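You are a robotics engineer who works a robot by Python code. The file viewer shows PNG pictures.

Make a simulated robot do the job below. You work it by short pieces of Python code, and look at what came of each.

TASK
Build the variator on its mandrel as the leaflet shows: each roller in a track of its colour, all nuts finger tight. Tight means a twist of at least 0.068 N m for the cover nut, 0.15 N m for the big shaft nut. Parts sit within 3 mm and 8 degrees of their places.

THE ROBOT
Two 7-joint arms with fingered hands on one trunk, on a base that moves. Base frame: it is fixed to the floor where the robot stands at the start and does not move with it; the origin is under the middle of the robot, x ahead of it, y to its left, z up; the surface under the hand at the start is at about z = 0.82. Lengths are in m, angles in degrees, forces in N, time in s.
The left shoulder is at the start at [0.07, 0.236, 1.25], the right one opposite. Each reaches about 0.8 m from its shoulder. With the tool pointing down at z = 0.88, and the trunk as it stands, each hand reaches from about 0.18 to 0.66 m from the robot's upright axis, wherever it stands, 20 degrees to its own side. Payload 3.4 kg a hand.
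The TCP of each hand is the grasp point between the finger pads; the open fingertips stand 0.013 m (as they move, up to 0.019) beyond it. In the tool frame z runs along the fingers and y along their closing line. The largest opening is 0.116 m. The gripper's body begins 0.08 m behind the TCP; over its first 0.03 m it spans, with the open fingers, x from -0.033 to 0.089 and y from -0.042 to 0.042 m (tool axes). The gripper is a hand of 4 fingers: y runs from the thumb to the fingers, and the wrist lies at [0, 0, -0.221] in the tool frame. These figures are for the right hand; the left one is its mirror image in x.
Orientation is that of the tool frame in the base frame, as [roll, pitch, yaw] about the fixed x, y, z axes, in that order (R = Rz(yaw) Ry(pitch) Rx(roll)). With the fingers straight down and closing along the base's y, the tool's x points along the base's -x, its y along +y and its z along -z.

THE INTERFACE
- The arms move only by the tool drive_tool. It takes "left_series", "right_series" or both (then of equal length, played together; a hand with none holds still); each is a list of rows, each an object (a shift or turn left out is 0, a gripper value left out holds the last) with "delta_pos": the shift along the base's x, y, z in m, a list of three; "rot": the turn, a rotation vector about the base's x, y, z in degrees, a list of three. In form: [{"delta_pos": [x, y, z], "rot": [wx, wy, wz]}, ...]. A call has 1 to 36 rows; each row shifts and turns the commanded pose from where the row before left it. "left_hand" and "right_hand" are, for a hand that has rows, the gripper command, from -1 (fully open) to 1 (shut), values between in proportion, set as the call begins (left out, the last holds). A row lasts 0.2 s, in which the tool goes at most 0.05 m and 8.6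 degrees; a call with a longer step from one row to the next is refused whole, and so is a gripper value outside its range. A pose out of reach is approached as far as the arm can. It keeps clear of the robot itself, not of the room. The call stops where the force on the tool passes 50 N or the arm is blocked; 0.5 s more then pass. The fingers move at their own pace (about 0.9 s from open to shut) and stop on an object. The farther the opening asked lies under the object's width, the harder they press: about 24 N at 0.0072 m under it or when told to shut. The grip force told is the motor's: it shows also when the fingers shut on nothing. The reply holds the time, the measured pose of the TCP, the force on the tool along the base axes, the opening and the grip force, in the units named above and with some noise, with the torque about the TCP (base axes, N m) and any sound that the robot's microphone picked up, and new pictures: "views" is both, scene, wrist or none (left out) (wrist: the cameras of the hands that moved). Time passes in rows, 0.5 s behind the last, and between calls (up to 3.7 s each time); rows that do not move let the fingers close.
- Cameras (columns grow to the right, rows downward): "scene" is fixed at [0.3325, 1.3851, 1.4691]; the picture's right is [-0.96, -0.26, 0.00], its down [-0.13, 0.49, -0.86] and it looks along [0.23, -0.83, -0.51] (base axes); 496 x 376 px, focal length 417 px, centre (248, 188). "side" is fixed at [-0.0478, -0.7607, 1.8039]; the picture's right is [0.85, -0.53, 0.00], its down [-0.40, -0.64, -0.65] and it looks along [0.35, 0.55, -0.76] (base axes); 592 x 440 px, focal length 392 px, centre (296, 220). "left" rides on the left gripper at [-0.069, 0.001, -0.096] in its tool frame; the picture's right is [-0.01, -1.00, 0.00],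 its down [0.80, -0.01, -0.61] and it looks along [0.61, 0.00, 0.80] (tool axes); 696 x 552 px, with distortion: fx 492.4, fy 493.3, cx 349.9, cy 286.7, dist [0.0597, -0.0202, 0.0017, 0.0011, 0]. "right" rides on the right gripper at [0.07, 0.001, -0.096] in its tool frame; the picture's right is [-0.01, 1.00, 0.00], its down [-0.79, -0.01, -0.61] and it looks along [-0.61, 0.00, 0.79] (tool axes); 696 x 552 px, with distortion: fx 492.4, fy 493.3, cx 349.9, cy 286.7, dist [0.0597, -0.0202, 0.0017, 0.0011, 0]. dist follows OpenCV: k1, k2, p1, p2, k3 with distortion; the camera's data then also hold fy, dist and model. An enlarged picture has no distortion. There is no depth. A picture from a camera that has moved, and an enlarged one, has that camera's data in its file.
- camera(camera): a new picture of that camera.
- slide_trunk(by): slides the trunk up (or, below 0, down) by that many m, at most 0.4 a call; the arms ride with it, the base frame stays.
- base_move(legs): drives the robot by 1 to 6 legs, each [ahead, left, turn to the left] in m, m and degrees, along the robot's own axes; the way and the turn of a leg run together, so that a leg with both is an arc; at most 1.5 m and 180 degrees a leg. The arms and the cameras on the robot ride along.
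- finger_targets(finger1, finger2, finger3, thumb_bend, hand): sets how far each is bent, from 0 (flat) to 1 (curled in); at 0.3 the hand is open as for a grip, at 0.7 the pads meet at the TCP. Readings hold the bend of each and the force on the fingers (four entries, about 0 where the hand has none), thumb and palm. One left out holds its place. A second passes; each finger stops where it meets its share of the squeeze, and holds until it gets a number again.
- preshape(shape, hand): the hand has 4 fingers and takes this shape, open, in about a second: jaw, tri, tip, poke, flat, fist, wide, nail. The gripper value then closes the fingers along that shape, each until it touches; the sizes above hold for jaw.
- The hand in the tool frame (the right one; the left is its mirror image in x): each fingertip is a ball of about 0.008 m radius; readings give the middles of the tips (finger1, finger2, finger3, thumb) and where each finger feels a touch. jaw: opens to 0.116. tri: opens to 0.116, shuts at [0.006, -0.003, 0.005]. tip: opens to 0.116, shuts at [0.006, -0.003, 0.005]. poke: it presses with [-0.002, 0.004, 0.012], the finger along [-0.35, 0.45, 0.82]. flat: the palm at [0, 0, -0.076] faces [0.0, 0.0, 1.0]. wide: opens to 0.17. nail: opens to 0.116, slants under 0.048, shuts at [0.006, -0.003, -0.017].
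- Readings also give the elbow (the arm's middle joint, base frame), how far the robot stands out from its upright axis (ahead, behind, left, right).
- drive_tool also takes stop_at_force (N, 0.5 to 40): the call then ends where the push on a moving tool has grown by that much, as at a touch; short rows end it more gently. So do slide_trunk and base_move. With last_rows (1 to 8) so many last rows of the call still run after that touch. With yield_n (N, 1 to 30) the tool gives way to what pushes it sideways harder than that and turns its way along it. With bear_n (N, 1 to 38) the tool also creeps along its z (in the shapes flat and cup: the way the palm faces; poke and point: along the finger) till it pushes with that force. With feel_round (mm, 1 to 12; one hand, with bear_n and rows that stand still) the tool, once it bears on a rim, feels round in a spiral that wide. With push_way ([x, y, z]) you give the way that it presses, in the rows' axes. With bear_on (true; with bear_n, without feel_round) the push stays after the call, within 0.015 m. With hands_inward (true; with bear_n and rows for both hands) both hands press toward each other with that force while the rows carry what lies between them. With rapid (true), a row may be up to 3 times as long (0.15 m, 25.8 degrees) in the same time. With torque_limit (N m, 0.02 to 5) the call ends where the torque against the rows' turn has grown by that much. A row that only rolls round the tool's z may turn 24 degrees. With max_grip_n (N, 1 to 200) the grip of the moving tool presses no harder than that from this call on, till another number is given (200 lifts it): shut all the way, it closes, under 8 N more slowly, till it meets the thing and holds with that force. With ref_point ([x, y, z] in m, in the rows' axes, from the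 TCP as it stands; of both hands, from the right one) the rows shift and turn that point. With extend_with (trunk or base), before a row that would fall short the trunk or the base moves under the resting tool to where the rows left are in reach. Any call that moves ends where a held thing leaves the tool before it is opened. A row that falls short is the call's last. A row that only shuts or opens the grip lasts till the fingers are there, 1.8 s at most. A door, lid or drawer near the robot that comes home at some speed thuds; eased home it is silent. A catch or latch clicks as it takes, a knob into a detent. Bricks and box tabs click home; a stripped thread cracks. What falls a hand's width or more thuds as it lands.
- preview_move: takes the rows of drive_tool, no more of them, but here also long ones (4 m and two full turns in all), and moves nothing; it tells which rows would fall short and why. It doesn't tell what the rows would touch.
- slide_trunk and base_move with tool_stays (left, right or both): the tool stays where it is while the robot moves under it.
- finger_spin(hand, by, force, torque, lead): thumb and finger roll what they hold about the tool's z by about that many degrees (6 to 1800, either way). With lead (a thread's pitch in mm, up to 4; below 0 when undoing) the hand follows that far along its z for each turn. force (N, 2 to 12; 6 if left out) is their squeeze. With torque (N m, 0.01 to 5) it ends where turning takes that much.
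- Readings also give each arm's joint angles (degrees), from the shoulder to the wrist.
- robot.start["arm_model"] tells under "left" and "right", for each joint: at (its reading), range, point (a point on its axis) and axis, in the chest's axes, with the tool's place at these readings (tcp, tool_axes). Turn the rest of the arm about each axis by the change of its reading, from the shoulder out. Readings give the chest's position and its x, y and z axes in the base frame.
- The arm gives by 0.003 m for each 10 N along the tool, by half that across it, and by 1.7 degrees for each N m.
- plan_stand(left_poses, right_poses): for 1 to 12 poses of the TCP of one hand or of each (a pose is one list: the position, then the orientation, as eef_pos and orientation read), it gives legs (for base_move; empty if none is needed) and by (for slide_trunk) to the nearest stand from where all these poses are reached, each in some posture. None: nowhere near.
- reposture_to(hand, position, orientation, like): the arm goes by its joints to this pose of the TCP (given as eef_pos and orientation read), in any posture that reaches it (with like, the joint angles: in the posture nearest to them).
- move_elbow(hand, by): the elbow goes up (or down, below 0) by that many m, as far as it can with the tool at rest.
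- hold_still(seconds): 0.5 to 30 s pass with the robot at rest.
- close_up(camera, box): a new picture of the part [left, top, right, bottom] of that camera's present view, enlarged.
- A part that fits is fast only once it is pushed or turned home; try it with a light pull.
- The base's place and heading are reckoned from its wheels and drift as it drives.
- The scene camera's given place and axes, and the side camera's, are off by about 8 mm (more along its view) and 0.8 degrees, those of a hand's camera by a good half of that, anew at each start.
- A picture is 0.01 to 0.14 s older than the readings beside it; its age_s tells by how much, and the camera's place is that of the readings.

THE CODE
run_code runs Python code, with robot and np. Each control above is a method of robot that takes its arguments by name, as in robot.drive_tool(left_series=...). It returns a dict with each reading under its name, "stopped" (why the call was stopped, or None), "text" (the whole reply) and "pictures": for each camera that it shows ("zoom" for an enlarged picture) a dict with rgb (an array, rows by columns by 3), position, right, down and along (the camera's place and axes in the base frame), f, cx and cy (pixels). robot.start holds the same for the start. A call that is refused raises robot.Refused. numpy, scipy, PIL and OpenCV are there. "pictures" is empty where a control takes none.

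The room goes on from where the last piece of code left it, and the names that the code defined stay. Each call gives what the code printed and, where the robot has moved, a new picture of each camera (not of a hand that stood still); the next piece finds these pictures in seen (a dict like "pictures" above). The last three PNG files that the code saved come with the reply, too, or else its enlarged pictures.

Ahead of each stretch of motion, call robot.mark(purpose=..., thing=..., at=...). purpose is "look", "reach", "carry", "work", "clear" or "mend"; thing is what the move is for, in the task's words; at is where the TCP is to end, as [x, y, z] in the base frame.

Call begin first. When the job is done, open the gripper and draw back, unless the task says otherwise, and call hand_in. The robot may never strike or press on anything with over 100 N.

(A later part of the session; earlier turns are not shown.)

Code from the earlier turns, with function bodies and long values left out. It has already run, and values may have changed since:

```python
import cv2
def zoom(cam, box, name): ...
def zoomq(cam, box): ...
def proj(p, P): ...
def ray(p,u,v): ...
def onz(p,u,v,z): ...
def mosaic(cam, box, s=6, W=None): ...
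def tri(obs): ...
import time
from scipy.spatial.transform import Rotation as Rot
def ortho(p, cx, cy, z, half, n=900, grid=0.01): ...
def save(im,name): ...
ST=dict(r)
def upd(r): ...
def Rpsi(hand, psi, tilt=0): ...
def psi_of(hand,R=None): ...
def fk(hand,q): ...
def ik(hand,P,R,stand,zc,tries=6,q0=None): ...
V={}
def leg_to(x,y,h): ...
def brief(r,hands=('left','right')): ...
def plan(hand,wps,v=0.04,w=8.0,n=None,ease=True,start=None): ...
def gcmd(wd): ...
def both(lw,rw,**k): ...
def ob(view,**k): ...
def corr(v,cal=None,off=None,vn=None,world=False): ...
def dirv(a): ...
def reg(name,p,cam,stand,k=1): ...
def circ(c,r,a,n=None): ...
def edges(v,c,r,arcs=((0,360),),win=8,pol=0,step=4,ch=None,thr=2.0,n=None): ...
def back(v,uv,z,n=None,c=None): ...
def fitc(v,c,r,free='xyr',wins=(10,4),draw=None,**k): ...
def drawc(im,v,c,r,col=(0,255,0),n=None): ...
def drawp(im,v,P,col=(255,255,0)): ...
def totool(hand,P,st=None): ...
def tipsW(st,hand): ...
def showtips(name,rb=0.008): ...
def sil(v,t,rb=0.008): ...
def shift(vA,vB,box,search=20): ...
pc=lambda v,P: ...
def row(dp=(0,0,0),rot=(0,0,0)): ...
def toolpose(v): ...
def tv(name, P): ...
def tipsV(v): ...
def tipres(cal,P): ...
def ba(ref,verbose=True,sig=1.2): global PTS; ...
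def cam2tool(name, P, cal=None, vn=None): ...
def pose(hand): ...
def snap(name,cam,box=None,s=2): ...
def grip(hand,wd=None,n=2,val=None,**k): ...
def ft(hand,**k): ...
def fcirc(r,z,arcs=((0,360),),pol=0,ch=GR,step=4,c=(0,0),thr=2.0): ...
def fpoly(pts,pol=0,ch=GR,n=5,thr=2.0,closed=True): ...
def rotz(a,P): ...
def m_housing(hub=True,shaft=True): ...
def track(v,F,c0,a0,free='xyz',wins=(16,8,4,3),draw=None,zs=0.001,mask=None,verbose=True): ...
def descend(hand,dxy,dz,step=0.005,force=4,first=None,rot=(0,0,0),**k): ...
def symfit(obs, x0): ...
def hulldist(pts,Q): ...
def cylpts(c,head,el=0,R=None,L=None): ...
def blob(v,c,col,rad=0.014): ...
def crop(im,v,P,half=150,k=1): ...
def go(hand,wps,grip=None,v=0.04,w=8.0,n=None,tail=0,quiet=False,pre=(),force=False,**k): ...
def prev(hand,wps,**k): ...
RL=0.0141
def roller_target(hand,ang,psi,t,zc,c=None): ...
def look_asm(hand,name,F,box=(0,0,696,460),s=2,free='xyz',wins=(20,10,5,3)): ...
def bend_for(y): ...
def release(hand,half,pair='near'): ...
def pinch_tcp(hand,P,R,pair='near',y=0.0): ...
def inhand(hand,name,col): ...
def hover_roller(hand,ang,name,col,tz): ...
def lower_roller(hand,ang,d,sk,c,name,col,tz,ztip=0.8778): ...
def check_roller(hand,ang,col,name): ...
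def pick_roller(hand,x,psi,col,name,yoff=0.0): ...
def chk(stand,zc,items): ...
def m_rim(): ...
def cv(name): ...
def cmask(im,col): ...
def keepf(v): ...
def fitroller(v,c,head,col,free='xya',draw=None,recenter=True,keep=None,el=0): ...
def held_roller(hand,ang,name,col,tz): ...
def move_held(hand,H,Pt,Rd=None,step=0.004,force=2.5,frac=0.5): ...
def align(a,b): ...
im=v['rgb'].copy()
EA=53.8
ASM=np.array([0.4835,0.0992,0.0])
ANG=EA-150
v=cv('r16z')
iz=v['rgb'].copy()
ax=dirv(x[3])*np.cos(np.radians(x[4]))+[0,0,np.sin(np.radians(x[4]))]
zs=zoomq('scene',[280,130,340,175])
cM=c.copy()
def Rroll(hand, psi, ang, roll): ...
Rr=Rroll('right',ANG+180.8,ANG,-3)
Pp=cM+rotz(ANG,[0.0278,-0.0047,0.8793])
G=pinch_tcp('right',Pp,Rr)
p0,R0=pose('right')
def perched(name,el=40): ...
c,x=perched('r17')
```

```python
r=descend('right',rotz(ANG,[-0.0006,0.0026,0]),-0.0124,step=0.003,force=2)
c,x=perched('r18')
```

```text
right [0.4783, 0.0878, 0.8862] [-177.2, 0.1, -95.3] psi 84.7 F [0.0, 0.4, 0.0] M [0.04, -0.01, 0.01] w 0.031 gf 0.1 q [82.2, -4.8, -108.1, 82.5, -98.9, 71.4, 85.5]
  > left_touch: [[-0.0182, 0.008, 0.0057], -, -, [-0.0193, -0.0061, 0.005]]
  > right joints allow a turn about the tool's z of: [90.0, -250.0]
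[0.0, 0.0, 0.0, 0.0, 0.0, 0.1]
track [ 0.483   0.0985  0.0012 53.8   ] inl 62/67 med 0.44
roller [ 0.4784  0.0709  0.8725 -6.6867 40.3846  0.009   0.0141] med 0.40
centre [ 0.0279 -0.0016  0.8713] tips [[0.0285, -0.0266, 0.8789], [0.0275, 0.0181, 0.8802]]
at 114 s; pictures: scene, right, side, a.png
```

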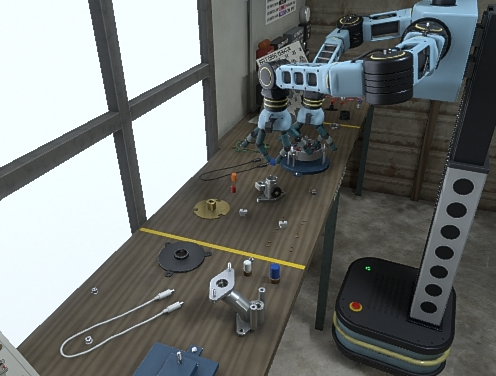

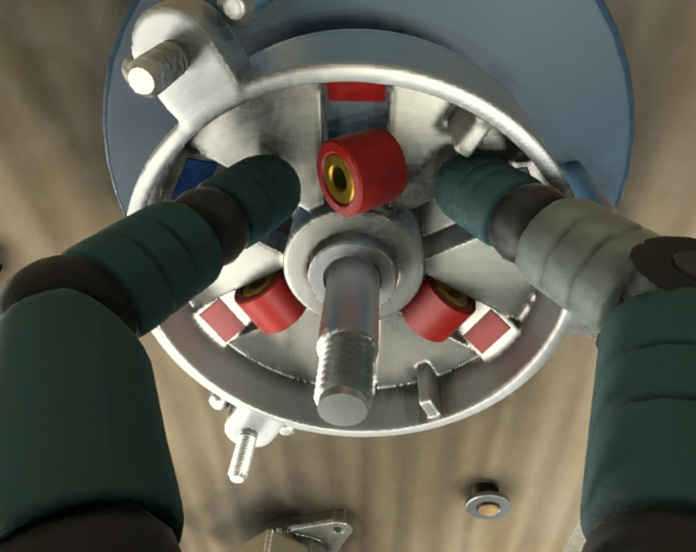

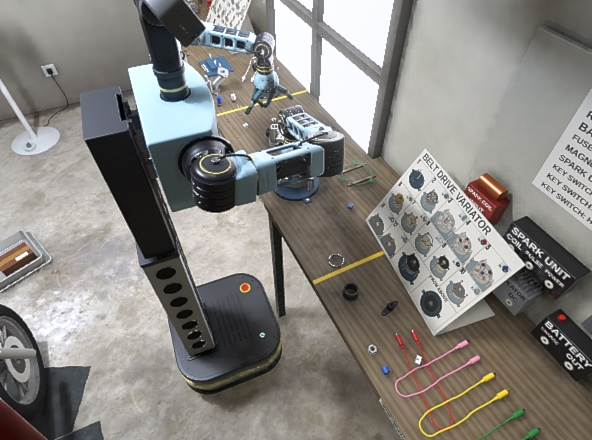

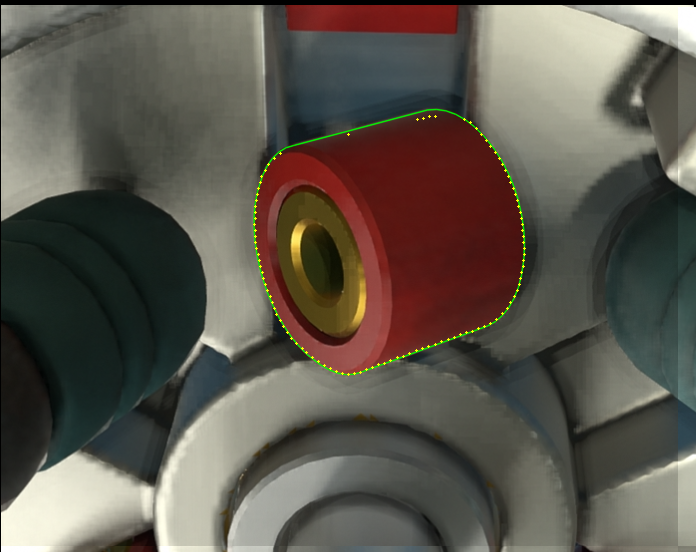

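```python
r=ft('right',finger1=0.70,thumb_bend=0.675)
c,x=perched('r19')
```

```text
right [0.4778, 0.0889, 0.886] [-177.0, 0.0, -95.4] psi 84.6 F [-1.0, 0.4, 2.2] M [-0.08, 0.03, -0.01] w 0.0084 gf 3.6 q [82.3, -4.8, -108.0, 82.6, -98.8, 71.5, 85.6]
  > left_touch: [[-0.0194, 0.0073, 0.0064], -, -, [-0.0197, -0.0051, 0.0053]]
  > right_touch: [[0.0187, 0.0071, 0.0103], -, -, [0.0188, -0.0081, 0.009]]
[[0.0189, 0.0112, 0.0054], [-0.0191, 0.092, -0.0117], [-0.0187, -0.0921, -0.0115], [0.0189, -0.0132, 0.0043]] [4.3, 0.0, 0.0, 0.0, 3.1, 0.0] [0.68, 0.0, 0.0, 0.68]
track [ 0.4828  0.0997  0.0005 53.8   ] inl 52/72 med 0.88
roller [ 0.4791  0.0721  0.8711 -9.9517 50.8444  0.009   0.0141] med 0.54
centre [ 0.0278 -0.0007  0.8706] tips [[0.0278, -0.0152, 0.8793], [0.0275, 0.0091, 0.8816]]
at 115 s; pictures: scene, right, side, a.png
```

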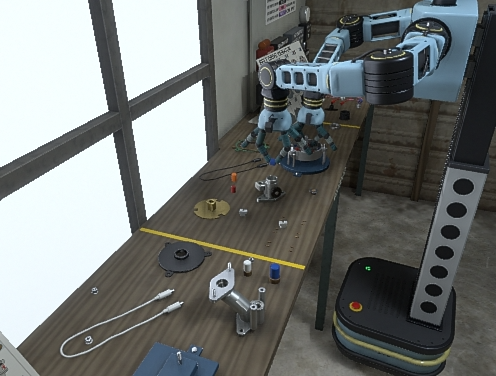

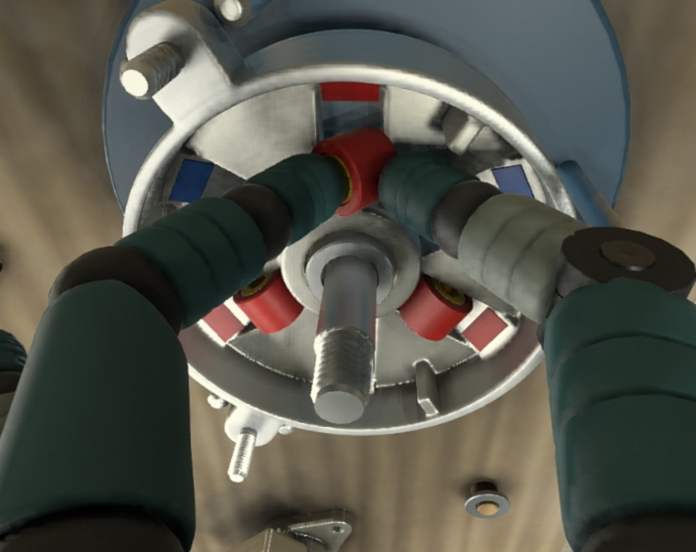

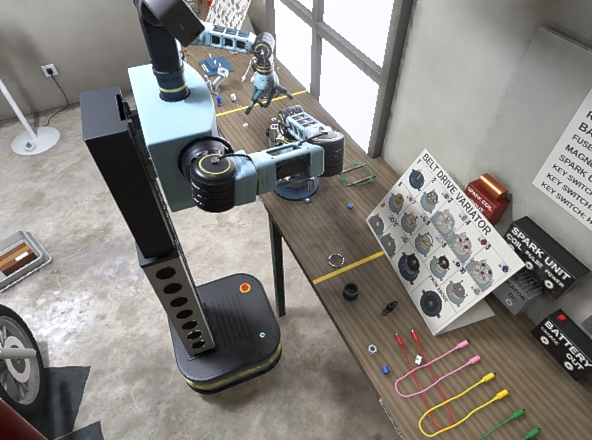

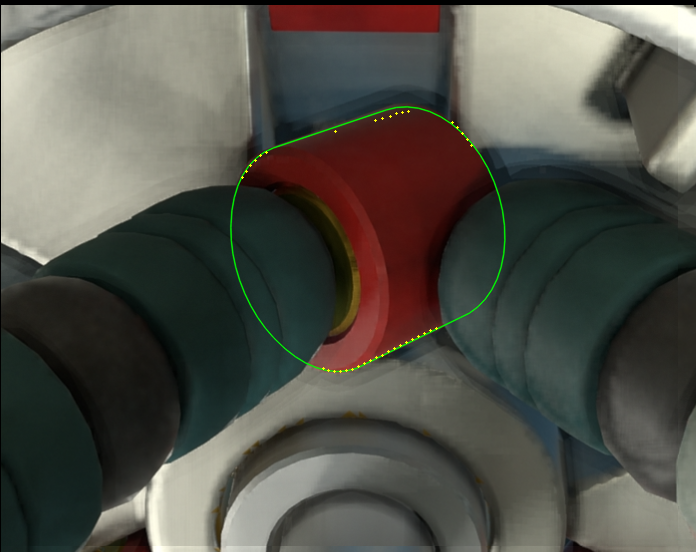

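```python
r=upd(robot.drive_tool(right_series=[row((0,0,0.0017))]*3)); brief(r,('right',)); print(r['right_finger forces'],r['right_fingertips'])
c,x=perched('r20')
```

```text
STOPPED: stopped in row 3 (right hand): the held thing left the tool; the commanded pose is now the measured one
right [0.4772, 0.0886, 0.8886] [-177.0, 0.0, -95.4] psi 84.6 F [-1.8, 0.9, 0.5] M [-0.03, 0.01, -0.05] w 0.0042 gf 0.9 q [82.7, -4.6, -107.8, 83.3, -98.6, 71.8, 85.9]
  > left_touch: [[-0.0187, 0.0078, 0.006], -, -, [-0.0178, -0.0055, 0.0052]]
  > right_touch: [[0.0195, 0.0024, 0.0097], -, -, -]
  > right joints allow a turn about the tool's z of: [90.0, -250.0]
  > stopped in row 3 (right hand): the held thing left the tool; the commanded pose is now the measured one
[1.8, 0.1, 0.1, 0.0, 0.3, 0.1] [[0.0186, 0.0064, 0.004], [-0.0191, 0.092, -0.0117], [-0.0187, -0.0921, -0.0115], [0.0189, -0.0132, 0.0043]]
track [ 0.4842  0.0994  0.     53.8   ] inl 43/62 med 0.97
roller [ 0.4808  0.0714  0.8721 -7.7359 42.536   0.009   0.0141] med 0.65
centre [ 0.0282 -0.0003  0.872 ] tips [[0.0277, -0.0116, 0.8846], [0.0278, 0.008, 0.8852]]
at 116 s; pictures: scene, right, side, a.png
```

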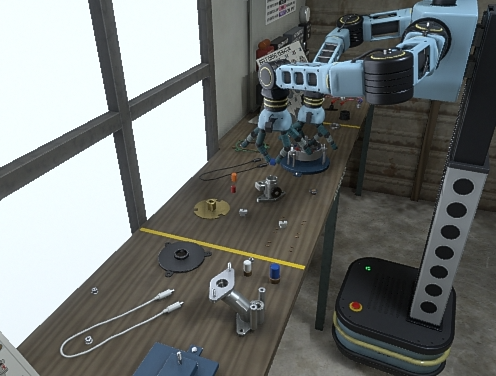

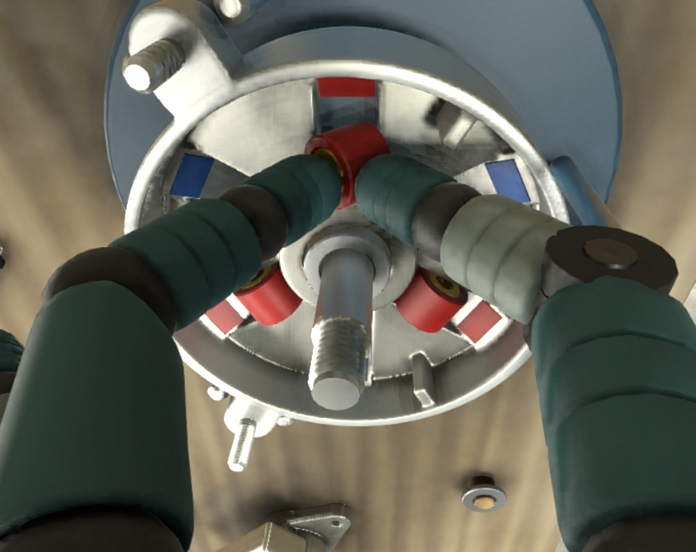

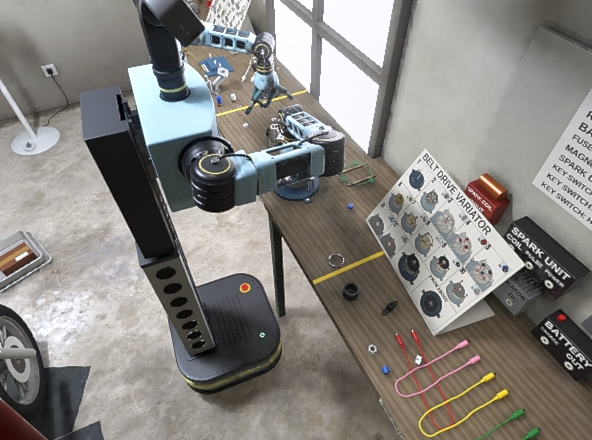

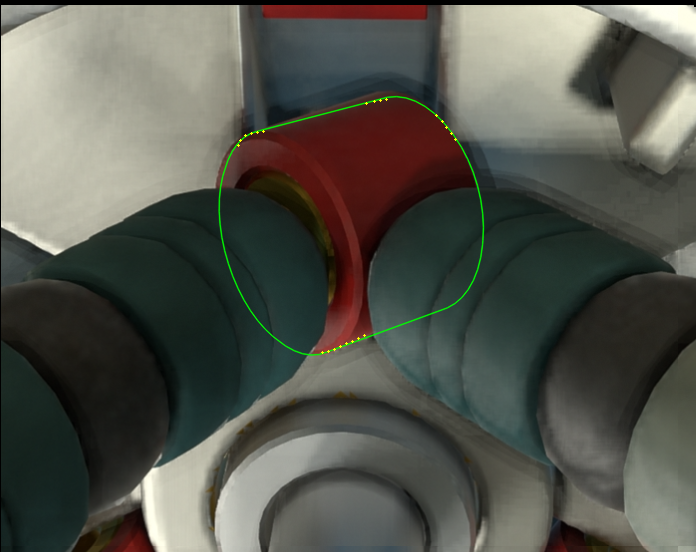

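```python
import math
def sim(path,mu=0.4,muf=0.9,W=15.5,T=1.2,x0=(-1.5,2.3,40),dt=1e-4,log=False):
    # mm, N, s; origin: track middle at wall top. path(u)->[(t,z,spin),(t,z,spin)]
    m=0.012e-3; I=m*(14.1**2/12+81/4); x,z,th=x0[0],x0[1],math.radians(x0[2]); vx=vz=w=0; S={}; a,b=7.05,9.0; out=[]; Fmax=0
    N=int(T/dt); prevB=None
    for i in range(N):
        c,s=math.cos(th),math.sin(th); fx=0; fz=-m*9810; tq=0; C=[]
        B=path(i/N); 
        if prevB is None: prevB=B
        for k,(bx,bz,sp) in enumerate(B):
            lx=(bx-x)*c+(bz-z)*s; lz=-(bx-x)*s+(bz-z)*c; qx=max(-a+.5,min(a-.5,lx)); qz=max(-b+.5,min(b-.5,lz)); d=math.hypot(lx-qx,lz-qz)
            if 1e-6<d<8.5:
                nx,nz=(qx-lx)/d,(qz-lz)/d; nx,nz=nx*c-nz*s,nx*s+nz*c; px,pz=bx+nx*(d-.5),bz+nz*(d-.5); ws=(sp-prevB[k][2])/dt
                C.append((('b',k),px,pz,nx,nz,8.5-d,1.3,muf,(bx-prevB[k][0])/dt-ws*(pz-bz),(bz-prevB[k][1])/dt+ws*(px-bx)))
        prevB=B
        for sg in(-1,1):
            ex=sg*W/2; lx=(ex-x)*c+(-z)*s; lz=-(ex-x)*s+(-z)*c; dx,dz=a-abs(lx),b-abs(lz)
            if dx>0 and dz>0:
                n=(-math.copysign(1,lx),0) if dx<dz else (0,-math.copysign(1,lz)); C.append((('e',sg),ex,0,n[0]*c-n[1]*s,n[0]*s+n[1]*c,min(dx,dz),40,mu,0,0))
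            for sz in(-1,1):
                px=x+sg*a*c-sz*b*s; pz=z+sg*a*s+sz*b*c
                if pz<-11: C.append((('f',sg,sz),px,pz,0,1,-11-pz,40,mu,0,0))
                if abs(px)>W/2 and pz<0:
                    if abs(px)-W/2<-pz: C.append((('w',sg,sz),px,pz,-math.copysign(1,px),0,abs(px)-W/2,40,mu,0,0))
                    else: C.append((('t',sg,sz),px,pz,0,1,-pz,40,mu,0,0))
        S2={}
        for key,px,pz,nx,nz,pen,k,u,ux,uz in C:
            rx,rz=px-x,pz-z; gx=vx-w*rz-ux; gz=vz+w*rx-uz; vn=gx*nx+gz*nz; vt=-gx*nz+gz*nx
            fn=max(0,k*pen-0.004*vn); e=S.get(key,0)+vt*dt; lim=u*fn/k; e=max(-lim,min(lim,e)); S2[key]=e
            f=max(-u*fn,min(u*fn,-k*e-0.002*vt)); Fx=fn*nx-f*nz; Fz=fn*nz+f*nx; fx+=Fx; fz+=Fz; tq+=rx*Fz-rz*Fx
            if key[0]=='b': Fmax=max(Fmax,fn)
        S=S2; vx+=fx/m*dt; vz+=fz/m*dt; w+=tq/I*dt; dm=1-10*dt; vx*=dm; vz*=dm; w*=dm; x+=vx*dt; z+=vz*dt; th+=w*dt
        if i%(N//10)==N//10-1: out.append((round(x,1),round(z,1),round(math.degrees(th))))
    return (out if log else out[-1]),round(Fmax,1)
far=lambda u:[(-60,60,0),(60,60,0)]
print(sim(far,T=0.3))
def mk(th,f0,f1,spin=0.35):
    def p(u):
        a=min(1,u/0.15); s=min(1,max(0,(u-0.15)/0.55)); o=max(0,(u-0.75)/0.25)
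        return [(f0[0]+(f1[0]-f0[0])*s-4*(1-a)-10*o,f0[1]+(f1[1]-f0[1])*s+4*(1-a)+8*o,-spin*s),(th[0]+4*(1-a)+8*o,th[1],-spin*s)]
    return p
t0=time.time()
for th,f0,f1 in [((13,9.7),(-9,16),(-2,22)),((13,9.7),(-9,16),(0,21)),((13,9.7),(-9,17),(2,23)),((12,9.7),(-9,16),(-2,22)),((14.5,9.7),(-9,16),(0,22)),((13,11),(-9,16),(-2,22)),((13,9.7),(-11,18),(0,19))]:
    print(th,f0,f1,[sim(mk(th,f0,f1),mu=mu,muf=muf) for mu,muf in((0.2,0.8),(0.4,0.9),(0.7,0.8))])
print(time.time()-t0)
```

```text
((-4.8, 10.2, 753), 0)
(13, 9.7) (-9, 16) (-2, 22) [((-0.9, 3.6, 51), 7.7), ((-1.8, 3.9, 39), 5.9), ((-1.9, 3.9, 37), 5.3)]
(13, 9.7) (-9, 16) (0, 21) [((-1.0, 3.6, 50), 7.7), ((-1.7, 3.8, 40), 5.9), ((-1.6, 3.7, 42), 5.3)]
(13, 9.7) (-9, 17) (2, 23) [((-0.9, 3.6, 51), 6.9), ((-0.8, 3.6, 54), 6.6), ((-2.2, 4.5, 31), 5.5)]
(12, 9.7) (-9, 16) (-2, 22) [((-1.1, 3.5, 48), 8.8), ((-1.8, 3.8, 39), 8.3), ((-2.3, 4.6, 30), 7.9)]
(14.5, 9.7) (-9, 16) (0, 22) [((3.5, 6.0, 114), 9.8), ((3.2, 6.0, 110), 9.9), ((1.8, 5.8, 107), 9.8)]
(13, 11) (-9, 16) (-2, 22) [((-1.2, 3.6, 48), 7.4), ((-1.7, 3.8, 41), 6.9), ((-1.5, 3.7, 43), 6.2)]
(13, 9.7) (-11, 18) (0, 19) [((145.2, 9.0, 180), 11.1), ((147.4, 9.0, 0), 11.1), ((92.6, 7.0, 90), 11.1)]
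7.364334583282471
at 116 s; pictures: none, as the robot has not moved
```

```python
import functools
sim0=functools.partial(sim,x0=(-1.73,3.8,40))
print(sim0(far,T=0.3))
def mk(th,f0,f1,spin=0.35,th1=None):
    th1=th1 or th
    def p(u):
        a=min(1,u/0.15); s=min(1,max(0,(u-0.15)/0.55)); o=max(0,(u-0.75)/0.25)
        return [(f0[0]+(f1[0]-f0[0])*s-4*(1-a)-10*o,f0[1]+(f1[1]-f0[1])*s+4*(1-a)+8*o,-spin*s),(th[0]+(th1[0]-th[0])*s+4*(1-a)+8*o,th[1]+(th1[1]-th[1])*s,-spin*s)]
    return p
t0=time.time(); res=[]
for tt in (11.5,13,14.5):
  for f0 in ((-9,18),(-8,20)):
    for f1 in ((-3,22),(-2,23.5),(1,24),(4,24.5)):
        o=[sim0(mk((tt,10.5),f0,f1),mu=mu,muf=muf) for mu,muf in((0.2,0.8),(0.4,0.9),(0.7,0.8))]
        print(tt,f0,f1,o)
print(time.time()-t0)
```

```text
((-1.7, 3.8, 40), 0)
11.5 (-9, 18) (-3, 22) [((-1.1, 3.5, 49), 2.3), ((-1.9, 3.9, 38), 2.3), ((-2.3, 4.6, 30), 2.2)]
11.5 (-9, 18) (-2, 23.5) [((-0.5, -2.0, 0), 2.0), ((0.3, -2.0, 0), 2.0), ((0.6, -2.0, 0), 2.0)]
11.5 (-9, 18) (1, 24) [((-0.4, -2.0, 0), 2.7), ((0.2, -2.0, 0), 2.6), ((0.7, -2.0, 0), 2.6)]
11.5 (-9, 18) (4, 24.5) [((-0.7, -2.0, 0), 3.4), ((0.1, -2.0, 0), 3.3), ((0.7, -2.0, 0), 3.2)]
11.5 (-8, 20) (-3, 22) [((-1.2, 3.6, 48), 1.9), ((-2.0, 4.1, 35), 1.9), ((-2.0, 4.0, 36), 2.0)]
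11.5 (-8, 20) (-2, 23.5) [((-0.6, -2.0, 0), 1.0), ((0.2, -2.0, 0), 1.2), ((0.7, -2.0, 0), 1.0)]
11.5 (-8, 20) (1, 24) [((-2.2, 5.1, 23), 1.8), ((0.3, -2.0, 0), 1.8), ((0.5, -2.0, 0), 1.8)]
11.5 (-8, 20) (4, 24.5) [((-0.4, -2.0, 0), 2.3), ((0.4, -2.0, 0), 2.3), ((0.5, -2.0, 0), 2.3)]
13 (-9, 18) (-3, 22) [((-1.2, 3.6, 48), 2.2), ((-1.7, 3.8, 40), 2.2), ((-1.7, 3.8, 40), 2.2)]
13 (-9, 18) (-2, 23.5) [((-1.0, 3.6, 50), 1.9), ((-1.8, 3.8, 40), 1.9), ((-2.2, 4.5, 31), 1.9)]
13 (-9, 18) (1, 24) [((-0.2, -2.0, 0), 2.5), ((0.6, -2.0, 0), 2.5), ((0.7, -2.0, 0), 2.5)]
13 (-9, 18) (4, 24.5) [((-0.2, -2.0, 0), 3.1), ((0.6, -2.0, 0), 3.1), ((0.1, -2.0, 0), 3.1)]
13 (-8, 20) (-3, 22) [((-1.4, 3.6, 45), 2.0), ((-1.7, 3.8, 40), 2.0), ((-1.7, 3.8, 40), 2.0)]
13 (-8, 20) (-2, 23.5) [((-1.1, 3.5, 48), 1.0), ((-1.8, 3.9, 38), 1.0), ((-2.0, 4.1, 36), 1.0)]
13 (-8, 20) (1, 24) [((-0.3, -2.0, 0), 1.7), ((0.7, -2.0, 0), 1.7), ((-2.3, 4.7, 29), 1.7)]
13 (-8, 20) (4, 24.5) [((-0.2, -2.0, 0), 2.3), ((0.6, -2.0, 0), 2.2), ((0.3, -2.0, 0), 2.2)]
14.5 (-9, 18) (-3, 22) [((-1.3, 3.6, 47), 2.2), ((-1.7, 3.8, 41), 2.2), ((-1.7, 3.8, 40), 2.2)]
14.5 (-9, 18) (-2, 23.5) [((-1.2, 3.6, 48), 1.9), ((-1.7, 3.7, 41), 1.9), ((-1.7, 3.8, 40), 1.9)]
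14.5 (-9, 18) (1, 24) [((-1.1, 3.5, 48), 2.5), ((-1.7, 3.8, 40), 2.5), ((-1.9, 4.0, 37), 2.5)]
14.5 (-9, 18) (4, 24.5) [((1.2, 3.6, -47), 3.1), ((1.0, 3.6, -50), 3.1), ((-2.3, 4.6, 30), 3.1)]
14.5 (-8, 20) (-3, 22) [((-1.4, 3.6, 45), 2.0), ((-1.7, 3.8, 40), 2.0), ((-1.7, 3.8, 40), 2.0)]
14.5 (-8, 20) (-2, 23.5) [((-1.3, 3.6, 47), 1.0), ((-1.7, 3.8, 41), 1.0), ((-1.7, 3.8, 40), 1.0)]
14.5 (-8, 20) (1, 24) [((-1.1, 3.5, 48), 1.7), ((-1.7, 3.8, 40), 1.7), ((-1.7, 3.8, 40), 1.7)]
14.5 (-8, 20) (4, 24.5) [((-1.2, 3.6, 48), 2.2), ((-1.6, 3.7, 42), 2.2), ((-2.2, 4.4, 32), 2.2)]
23.314028024673462
at 116 s; pictures: none, as the robot has not moved
```

```python
r=upd(robot.drive_tool(right_series=[row((0,0,0.005))]*3)); brief(r,('right',))
r=ft('right',finger1=0.83,thumb_bend=0.56)
c,x=perched('r21')
zs=zoomq('scene',[280,125,340,170]); save(cv2.resize(zs['rgb'],None,fx=2,fy=2,interpolation=cv2.INTER_CUBIC),'b.png')
```

```text
right [0.4761, 0.0885, 0.9046] [-177.0, 0.1, -95.4] psi 84.6 F [0.2, 0.2, 0.5] M [0.01, -0.01, -0.02] w 0.0012 gf 0.0 q [84.2, -3.9, -106.5, 85.1, -97.7, 73.1, 86.5]
  > left_touch: [[-0.0188, 0.0079, 0.0062], -, -, [-0.0188, -0.0061, 0.0056]]
  > right joints allow a turn about the tool's z of: [90.0, -260.0]
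right [0.4759, 0.0885, 0.9046] [-177.1, 0.2, -95.3] psi 84.7 F [0.0, 0.8, 0.6] M [-0.02, 0.05, 0.05] w 0.0083 gf 0.0 q [84.2, -3.9, -106.5, 85.1, -97.7, 73.2, 86.4]
  > left_touch: [[-0.0196, 0.0081, 0.0066], -, -, [-0.0187, -0.006, 0.005]]
[[0.0194, -0.0103, -0.0094], [-0.0191, 0.092, -0.0117], [-0.0187, -0.0921, -0.0115], [0.019, -0.0275, 0.0048]] [0.0, 0.0, 0.1, 0.0, 0.1, 0.1] [0.82, 0.0, 0.0, 0.56]
track [ 0.4833  0.0989  0.0007 53.8   ] inl 42/56 med 0.54
roller [ 0.48    0.0705  0.8713 -4.1423 49.7371  0.009   0.0141] med 0.29
centre [ 0.0286 -0.0002  0.8706] tips [[0.0286, 0.0038, 0.9133], [0.0279, 0.0216, 0.8999]]
at 119 s; pictures: scene, right, side, a.png, b.png
```

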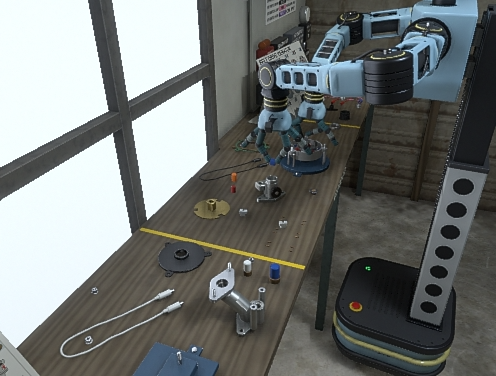

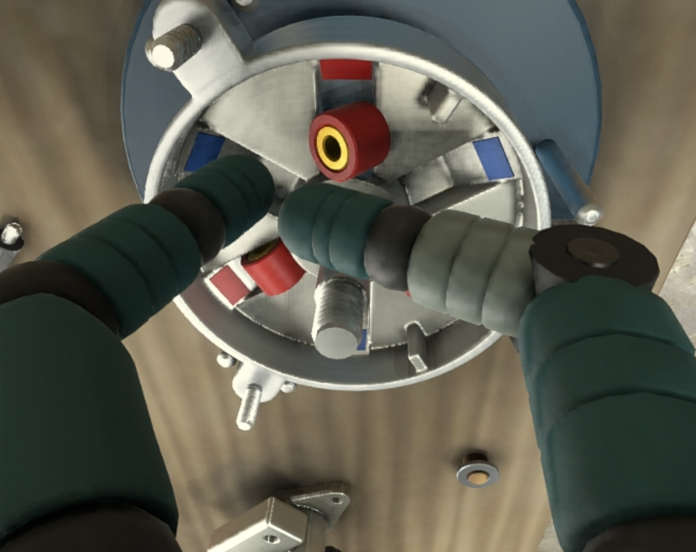

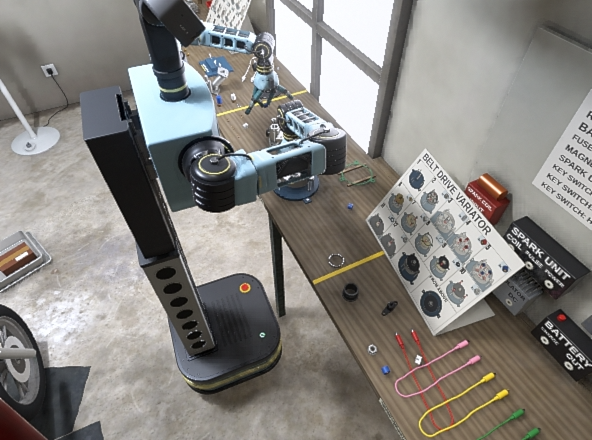

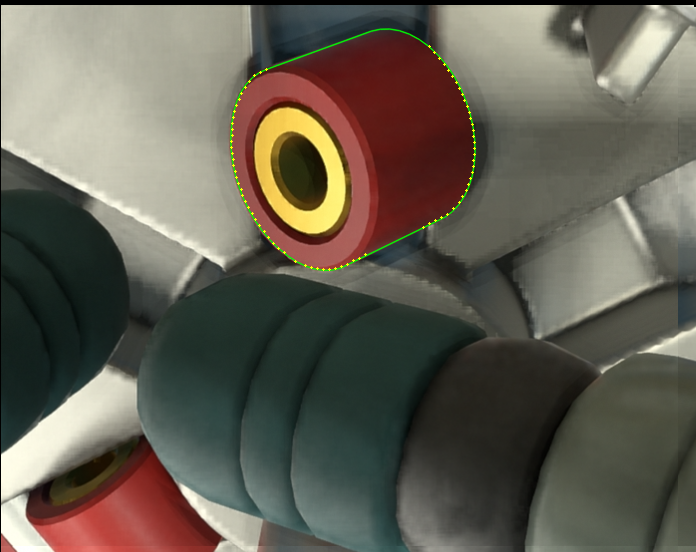

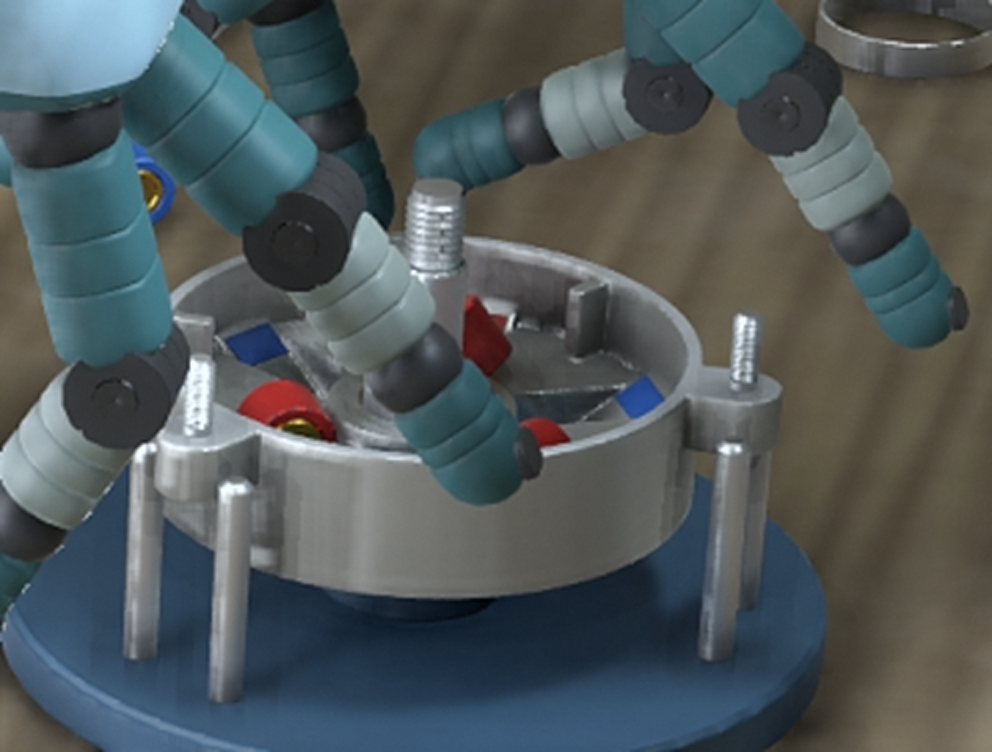

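```python
def curl(b):   # finger1 tip in tool (y,z) in mm
    return np.interp(b,[0.6,0.7,0.71,0.77,0.82,0.88],[22.4,8,6.4,-3,-10.3,-18]),np.interp(b,[0.6,0.7,0.71,0.77,0.82,0.88],[5,5,4,-2.3,-9.4,-19])
def mk2(th,yT,roll,b0,b1,th1=None,roll1=None):
    th1=th1 or th; roll1=roll if roll1 is None else roll1
    def p(u):
        a=min(1,u/0.15); s=min(1,max(0,(u-0.15)/0.55)); o=max(0,(u-0.75)/0.25)
        b=b0+(b1-b0)*s; y,z=curl(b); dt_,dz=-(y-yT),(4.8-z); q=math.radians(roll+(roll1-roll)*s); T=(th[0]+(th1[0]-th[0])*s,th[1]+(th1[1]-th[1])*s+6*(1-a)+14*o)
        return [(T[0]+dt_*math.cos(q)+dz*math.sin(q),T[1]-dt_*math.sin(q)+dz*math.cos(q),-q+4.5*b),(T[0],T[1],-q)]
    return p
sim5=functools.partial(sim,x0=(-1.0,3.6,50),T=1.0)
print(sim5(far))
for p0_,p1_ in (((17,10.5),(10,10.5)),((14,16),(10,10.5)),((17,10.5),(7,10.5)),((13,12),(9,9))):
    pa=lambda u:[(-60,60,0),(p0_[0]+(p1_[0]-p0_[0])*min(1,u/0.7)+max(0,u-0.75)*40,p0_[1]+(p1_[1]-p0_[1])*min(1,u/0.7)+max(0,u-0.75)*30,0)]
    print('A',p0_,p1_,[sim5(pa,mu=mu) for mu in(0.15,0.3,0.5)])
for yT in(-20,-23,-26):
  for roll in (5,12,20):
    for tt in (11.5,13):
        b1={-20:0.80,-23:0.82,-26:0.84}[yT]; p=mk2((tt,10.5),yT,roll,0.68,b1)
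        print(yT,roll,tt,np.round(p(0.15)[0][:2],1),np.round(p(0.72)[0][:2],1),[sim5(p,mu=mu) for mu in(0.15,0.3,0.5)])
```

```text
((-1.0, 3.6, 50), 0)
A (17, 10.5) (10, 10.5) [((-0.9, 3.6, 51), 2.1), ((-1.3, 3.6, 47), 2.5), ((-1.4, 3.6, 44), 3.5)]
A (14, 16) (10, 10.5) [((-1.3, 3.6, 46), 2.1), ((-1.6, 3.7, 42), 2.5), ((-1.1, 3.5, 48), 3.3)]
A (17, 10.5) (7, 10.5) [((-0.9, 3.6, 52), 5.3), ((-1.1, 3.5, 48), 5.7), ((-1.4, 3.6, 45), 6.6)]
A (13, 12) (9, 9) [((-1.2, 3.6, 48), 4.1), ((-1.5, 3.6, 43), 4.4), ((-1.1, 3.5, 48), 5.4)]
-20 5 11.5 [-19.3  13. ] [-0.1 22.9] [((np.float64(0.0), np.float64(-2.0), 0), np.float64(5.3)), ((np.float64(-0.3), np.float64(-2.0), 0), np.float64(5.7)), ((np.float64(-0.7), np.float64(-2.0), 0), np.float64(5.4))]
-20 5 13 [-17.8  13. ] [ 1.4 22.9] [((np.float64(0.2), np.float64(-2.0), 0), np.float64(6.4)), ((np.float64(-0.7), np.float64(-2.0), 0), np.float64(6.6)), ((np.float64(0.7), np.float64(-2.0), 0), np.float64(6.5))]
-20 12 11.5 [-18.7  16.7] [ 1.5 24.2] [((np.float64(0.0), np.float64(-2.0), 0), np.float64(3.8)), ((np.float64(-1.3), np.float64(3.6), 46), np.float64(4.0)), ((np.float64(-1.8), np.float64(3.9), 39), np.float64(4.1))]
-20 12 13 [-17.2  16.7] [ 3.  24.2] [((np.float64(-0.1), np.float64(-2.0), 0), np.float64(4.3)), ((np.float64(1.2), np.float64(3.6), -47), np.float64(4.2)), ((np.float64(1.2), np.float64(4.4), -38), np.float64(4.4))]
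-20 20 11.5 [-17.6  20.9] [ 3.5 25.5] [((np.float64(0.1), np.float64(-2.0), 0), np.float64(1.2)), ((np.float64(-2.3), np.float64(5.1), 24), np.float64(1.6)), ((np.float64(-1.6), np.float64(3.7), 43), 1.4)]
-20 20 13 [-16.1  20.9] [ 5.  25.5] [((np.float64(-0.1), np.float64(-2.0), 0), np.float64(2.2)), ((np.float64(0.5), np.float64(-2.0), 0), np.float64(2.1)), ((np.float64(0.6), np.float64(-2.0), 0), np.float64(2.2))]
-23 5 11.5 [-22.3  13.3] [ 0.1 25.8] [((np.float64(0.0), np.float64(-2.0), 0), np.float64(3.0)), ((np.float64(-2.3), np.float64(5.2), 24), np.float64(3.0)), ((np.float64(-2.1), np.float64(4.2), 34), np.float64(2.9))]
-23 5 13 [-20.8  13.3] [ 1.6 25.8] [((np.float64(-0.1), np.float64(-2.0), 0), np.float64(3.7)), ((np.float64(0.5), np.float64(-2.0), 0), np.float64(3.7)), ((np.float64(0.5), np.float64(-2.0), 0), np.float64(3.7))]
-23 12 11.5 [-21.7  17.3] [ 2. 27.] [((np.float64(-1.0), np.float64(3.5), 50), 0.5), ((np.float64(-1.9), np.float64(4.0), 37), 0.9), ((np.float64(-1.7), np.float64(3.7), 41), 1.4)]
-23 12 13 [-20.2  17.3] [ 3.5 27. ] [((np.float64(-0.1), np.float64(-2.0), 0), np.float64(1.5)), ((np.float64(0.6), np.float64(-2.0), 0), np.float64(1.5)), ((np.float64(0.5), np.float64(-2.0), 0), np.float64(1.5))]
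-23 20 11.5 [-20.4  21.9] [ 4.4 28.2] [((-1.2, 3.6, 47), 0.5), ((-1.7, 3.8, 40), 0.9), ((-1.4, 3.6, 45), 1.4)]
-23 20 13 [-18.9  21.9] [ 5.9 28.2] [((-1.4, 3.6, 45), 0.1), ((-1.3, 3.6, 45), 0.2), ((-1.3, 3.6, 47), 0.3)]
-26 5 11.5 [-25.3  13.5] [-0.1 29. ] [((-1.2, 3.6, 47), 0.5), ((-1.7, 3.8, 40), 0.9), ((-1.4, 3.6, 45), 1.4)]
-26 5 13 [-23.8  13.5] [ 1.4 29. ] [((np.float64(-1.4), np.float64(3.6), 45), np.float64(0.1)), ((np.float64(-1.6), np.float64(3.7), 42), 0.2), ((np.float64(-1.5), np.float64(3.7), 43), 0.3)]
-26 12 11.5 [-24.6  18. ] [ 2.3 30.3] [((-1.2, 3.6, 47), 0.5), ((-1.7, 3.8, 40), 0.9), ((-1.4, 3.6, 45), 1.4)]
-26 12 13 [-23.1  18. ] [ 3.8 30.3] [((-1.4, 3.6, 45), 0.1), ((-1.3, 3.6, 45), 0.2), ((-1.3, 3.6, 47), 0.3)]
-26 20 11.5 [-23.2  22.9] [ 5.1 31.3] [((-1.2, 3.6, 47), 0.5), ((-1.7, 3.8, 40), 0.9), ((-1.4, 3.6, 45), 1.4)]
-26 20 13 [-21.7  22.9] [ 6.6 31.3] [((-1.4, 3.6, 45), 0.1), ((-1.3, 3.6, 45), 0.2), ((-1.3, 3.6, 47), 0.3)]
at 119 s; pictures: none, as the robot has not moved
```

```python
def curl(b):
    return float(np.interp(b,[0.6,0.7,0.71,0.77,0.82,0.88],[22.4,8,6.4,-3,-10.3,-18])),float(np.interp(b,[0.6,0.7,0.71,0.77,0.82,0.88],[5,5,4,-2.3,-9.4,-19]))
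def tab(p,n=400):
    L=[p(i/n) for i in range(n+1)]
    def q(u):
        x=u*n; i=int(x); a=x-i; A,B=L[i],L[min(n,i+1)]
        return [tuple(A[k][j]+(B[k][j]-A[k][j])*a for j in range(3)) for k in(0,1)]
    return q
rs=np.random.RandomState(1); PERT=[(rs.randn()*0.7,rs.randn()*0.7,rs.uniform(0.15,0.5),rs.uniform(0.7,1.0),rs.uniform(15.3,16.0)) for i in range(8)]
t0=time.time()
for yT,roll,b1 in((-19,0,0.80),(-19,5,0.79),(-20,5,0.80),(-21,0,0.82),(-21,5,0.81),(-22,5,0.815),(-20,5,0.785)):
    for tt in (11.5,12.5,13.5):
        o=[sim(tab(mk2((tt+a,10.7+b),yT,roll,0.68,b1)),mu=mu,muf=muf,W=W,x0=(-1.0,3.7,50),T=0.8)[0] for a,b,mu,muf,W in PERT]
        print(yT,roll,b1,tt,sum(q[2]==0 and q[1]<0 for q in o),[q[2] for q in o])
print(time.time()-t0)
```

```text
-19 0 0.8 11.5 8 [0, 0, 0, 0, 0, 0, 0, 0]
-19 0 0.8 12.5 7 [54, 0, 0, 0, 0, 0, 0, 0]
-19 0 0.8 13.5 4 [51, 0, 0, 0, 40, 45, 0, 39]
-19 5 0.79 11.5 8 [0, 0, 0, 0, 0, 0, 0, 0]
-19 5 0.79 12.5 6 [53, 0, 0, 0, 0, 0, 0, 38]
-19 5 0.79 13.5 3 [50, 0, 0, 0, 39, 45, 51, 39]
-20 5 0.8 11.5 5 [0, 43, 0, 49, 0, 0, 0, 37]
-20 5 0.8 12.5 8 [0, 0, 0, 0, 0, 0, 0, 0]
-20 5 0.8 13.5 7 [52, 0, 0, 0, 0, 0, 0, 0]
-21 0 0.82 11.5 2 [-41, -44, -43, 46, -41, 0, 0, 36]
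-21 0 0.82 12.5 6 [0, -42, 0, 0, -35, 0, 0, 0]
-21 0 0.82 13.5 3 [-46, 0, -47, 0, -36, -49, -46, 0]
-21 5 0.81 11.5 4 [0, 44, 0, 47, 0, 43, 0, 37]
-21 5 0.81 12.5 6 [-43, 0, 0, 0, -34, 0, 0, 0]
-21 5 0.81 13.5 5 [0, 0, -47, 0, -38, -49, 0, 0]
-22 5 0.815 11.5 5 [0, 43, 0, 47, 0, 0, 0, 35]
-22 5 0.815 12.5 6 [0, 42, 0, 0, -35, 0, 0, 0]
-22 5 0.815 13.5 5 [-46, 0, 0, 0, -36, -48, 0, 0]
-20 5 0.785 11.5 6 [54, 0, 0, 0, 38, 0, 0, 0]
-20 5 0.785 12.5 1 [51, 42, 54, 0, 38, 44, 51, 38]
-20 5 0.785 13.5 0 [48, 44, 51, 50, 39, 43, 50, 38]
53.556041955947876
at 119 s; pictures: none, as the robot has not moved
```

```python
r=ft('right',finger1=0.655,thumb_bend=0.62)
c,x=perched('r22',50); p,R=toolpose(V['r22']); thumb=np.array(ST['right_fingertips'][3])
Rr=Rroll('right',ANG+181,ANG,4.5); Pt=c+rotz(ANG,[0.0283,0.0118,0.8865])
H=dict(P=p+R.apply(thumb),p=p); r=move_held('right',H,Pt,Rr*R.inv(),frac=0.8)
c,x=perched('r23',50)
```

```text
right [0.476, 0.0885, 0.9046] [-177.1, 0.2, -95.3] psi 84.7 F [0.5, 0.1, -1.1] M [-0.02, 0.01, 0.0] w 0.0181 gf 0.1 q [84.2, -3.9, -106.5, 85.1, -97.7, 73.2, 86.4]
  > left_touch: [[-0.0186, 0.0082, 0.0064], -, -, [-0.0191, -0.0059, 0.0047]]
[[0.0187, 0.014, 0.0033], [-0.0191, 0.092, -0.0117], [-0.0187, -0.0921, -0.0115], [0.0191, -0.0199, 0.0051]] [0.0, 0.0, 0.0, 0.0, 0.1, 0.0] [0.67, 0.0, 0.0, 0.62]
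track [ 0.4837  0.0989  0.0004 53.8   ] inl 46/68 med 0.89
roller [ 0.4801  0.0704  0.8714 -4.5558 50.2414  0.009   0.0141] med 0.28
centre [ 0.0287 -0.0006  0.871 ] tips [[0.0282, -0.0202, 0.8997], [0.0281, 0.0138, 0.8996]]
right [0.4765, 0.0879, 0.8951] [175.8, 0.0, -95.3] psi 84.7 F [-0.5, 0.6, 0.4] M [0.0, 0.01, 0.0] w 0.0202 gf 0.0 q [81.1, -5.0, -104.9, 77.6, -91.8, 75.1, 78.5]
  > left_touch: [[-0.0192, 0.0082, 0.0063], -, -, [-0.0191, -0.0065, 0.0044]]
  > right joints allow a turn about the tool's z of: [90.0, -250.0]
[0.1, 0.2, 0.0, 0.1, 0.0, 0.1]
track [ 0.4847  0.0989  0.0003 53.8   ] inl 37/58 med 1.03
roller [ 0.4806  0.0703  0.8716 -3.8039 51.1318  0.009   0.0141] med 0.37
centre [ 0.0289 -0.0009  0.8713] tips [[0.0293, -0.0224, 0.8901], [0.0287, 0.0123, 0.888]]
at 121 s; pictures: scene, right, side, a.png
```

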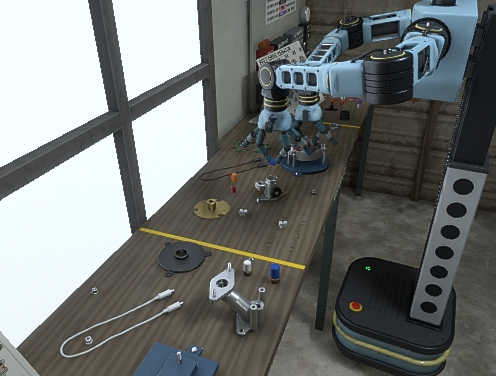

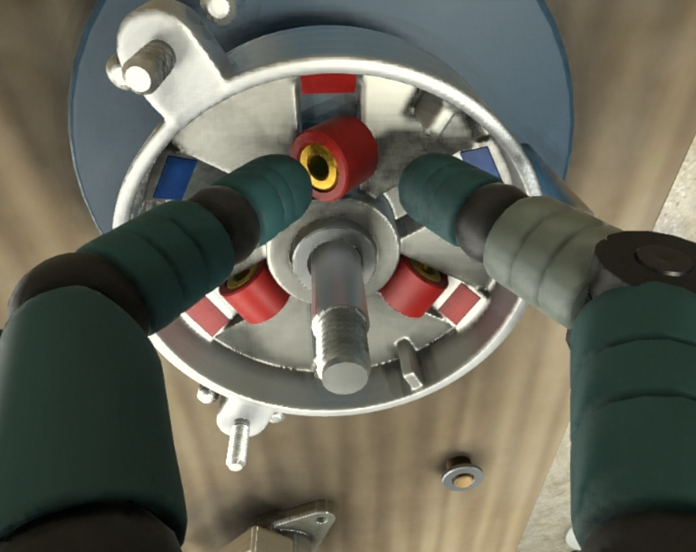

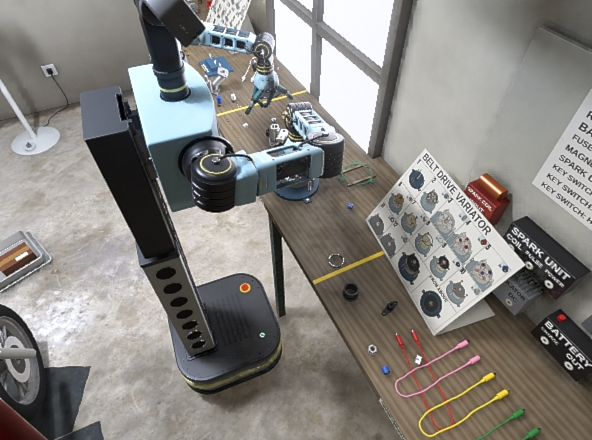

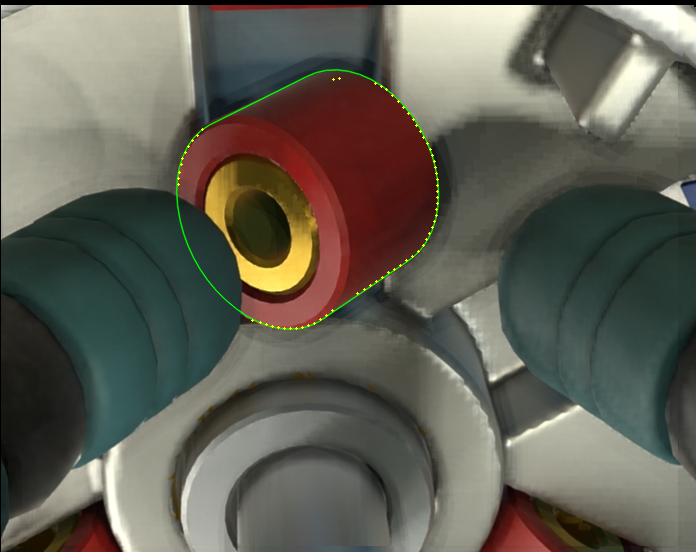

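```python
v=cv('r23'); c,a=track(v,m_housing(hub=False,shaft=False),ASM,EA,free='xyza'); EA=a; ANG=EA-150
print(rotz(-ANG,tipsV(V['r23'])-c)[[0,3]], rotz(-ANG,x[:3]-c))
T=rotz(-ANG,tipsV(V['r23'])-c)[3]
r=descend('right',rotz(ANG,[0.0283-T[0],0.0119-T[1],0]),0.8781-T[2],step=0.003,force=3)
c,x=perched('r24',45)
```

```text
track [ 0.4844  0.0984  0.0006 54.3721] inl 74/80 med 0.29
[[ 0.0286 -0.0225  0.8899]
 [ 0.0283  0.0122  0.8877]] [ 0.0284 -0.001   0.871 ]
right [0.4762, 0.0889, 0.8842] [175.9, 0.0, -95.4] psi 84.6 F [1.0, -0.3, 2.7] M [-0.03, -0.02, -0.02] w 0.0199 gf 1.6 q [80.0, -5.5, -105.7, 76.5, -92.4, 74.2, 78.2]
  > left_touch: [[-0.0191, 0.0085, 0.006], -, -, [-0.0188, -0.0061, 0.0056]]
  > right_touch: [-, -, -, [0.0183, -0.019, 0.0116]]
  > right joints allow a turn about the tool's z of: [90.0, -250.0]
[0.0, 0.0, 0.0, 0.0, 2.2, 0.0]
track [ 0.4838  0.0994  0.0008 54.3721] inl 65/72 med 0.37
roller [ 0.4793  0.0716  0.8717 -6.3379 40.859   0.009   0.0141] med 0.34
centre [ 0.0281 -0.0018  0.8709] tips [[0.0285, -0.0227, 0.8794], [0.0282, 0.012, 0.8772]]
at 122 s; pictures: scene, right, side, a.png
```

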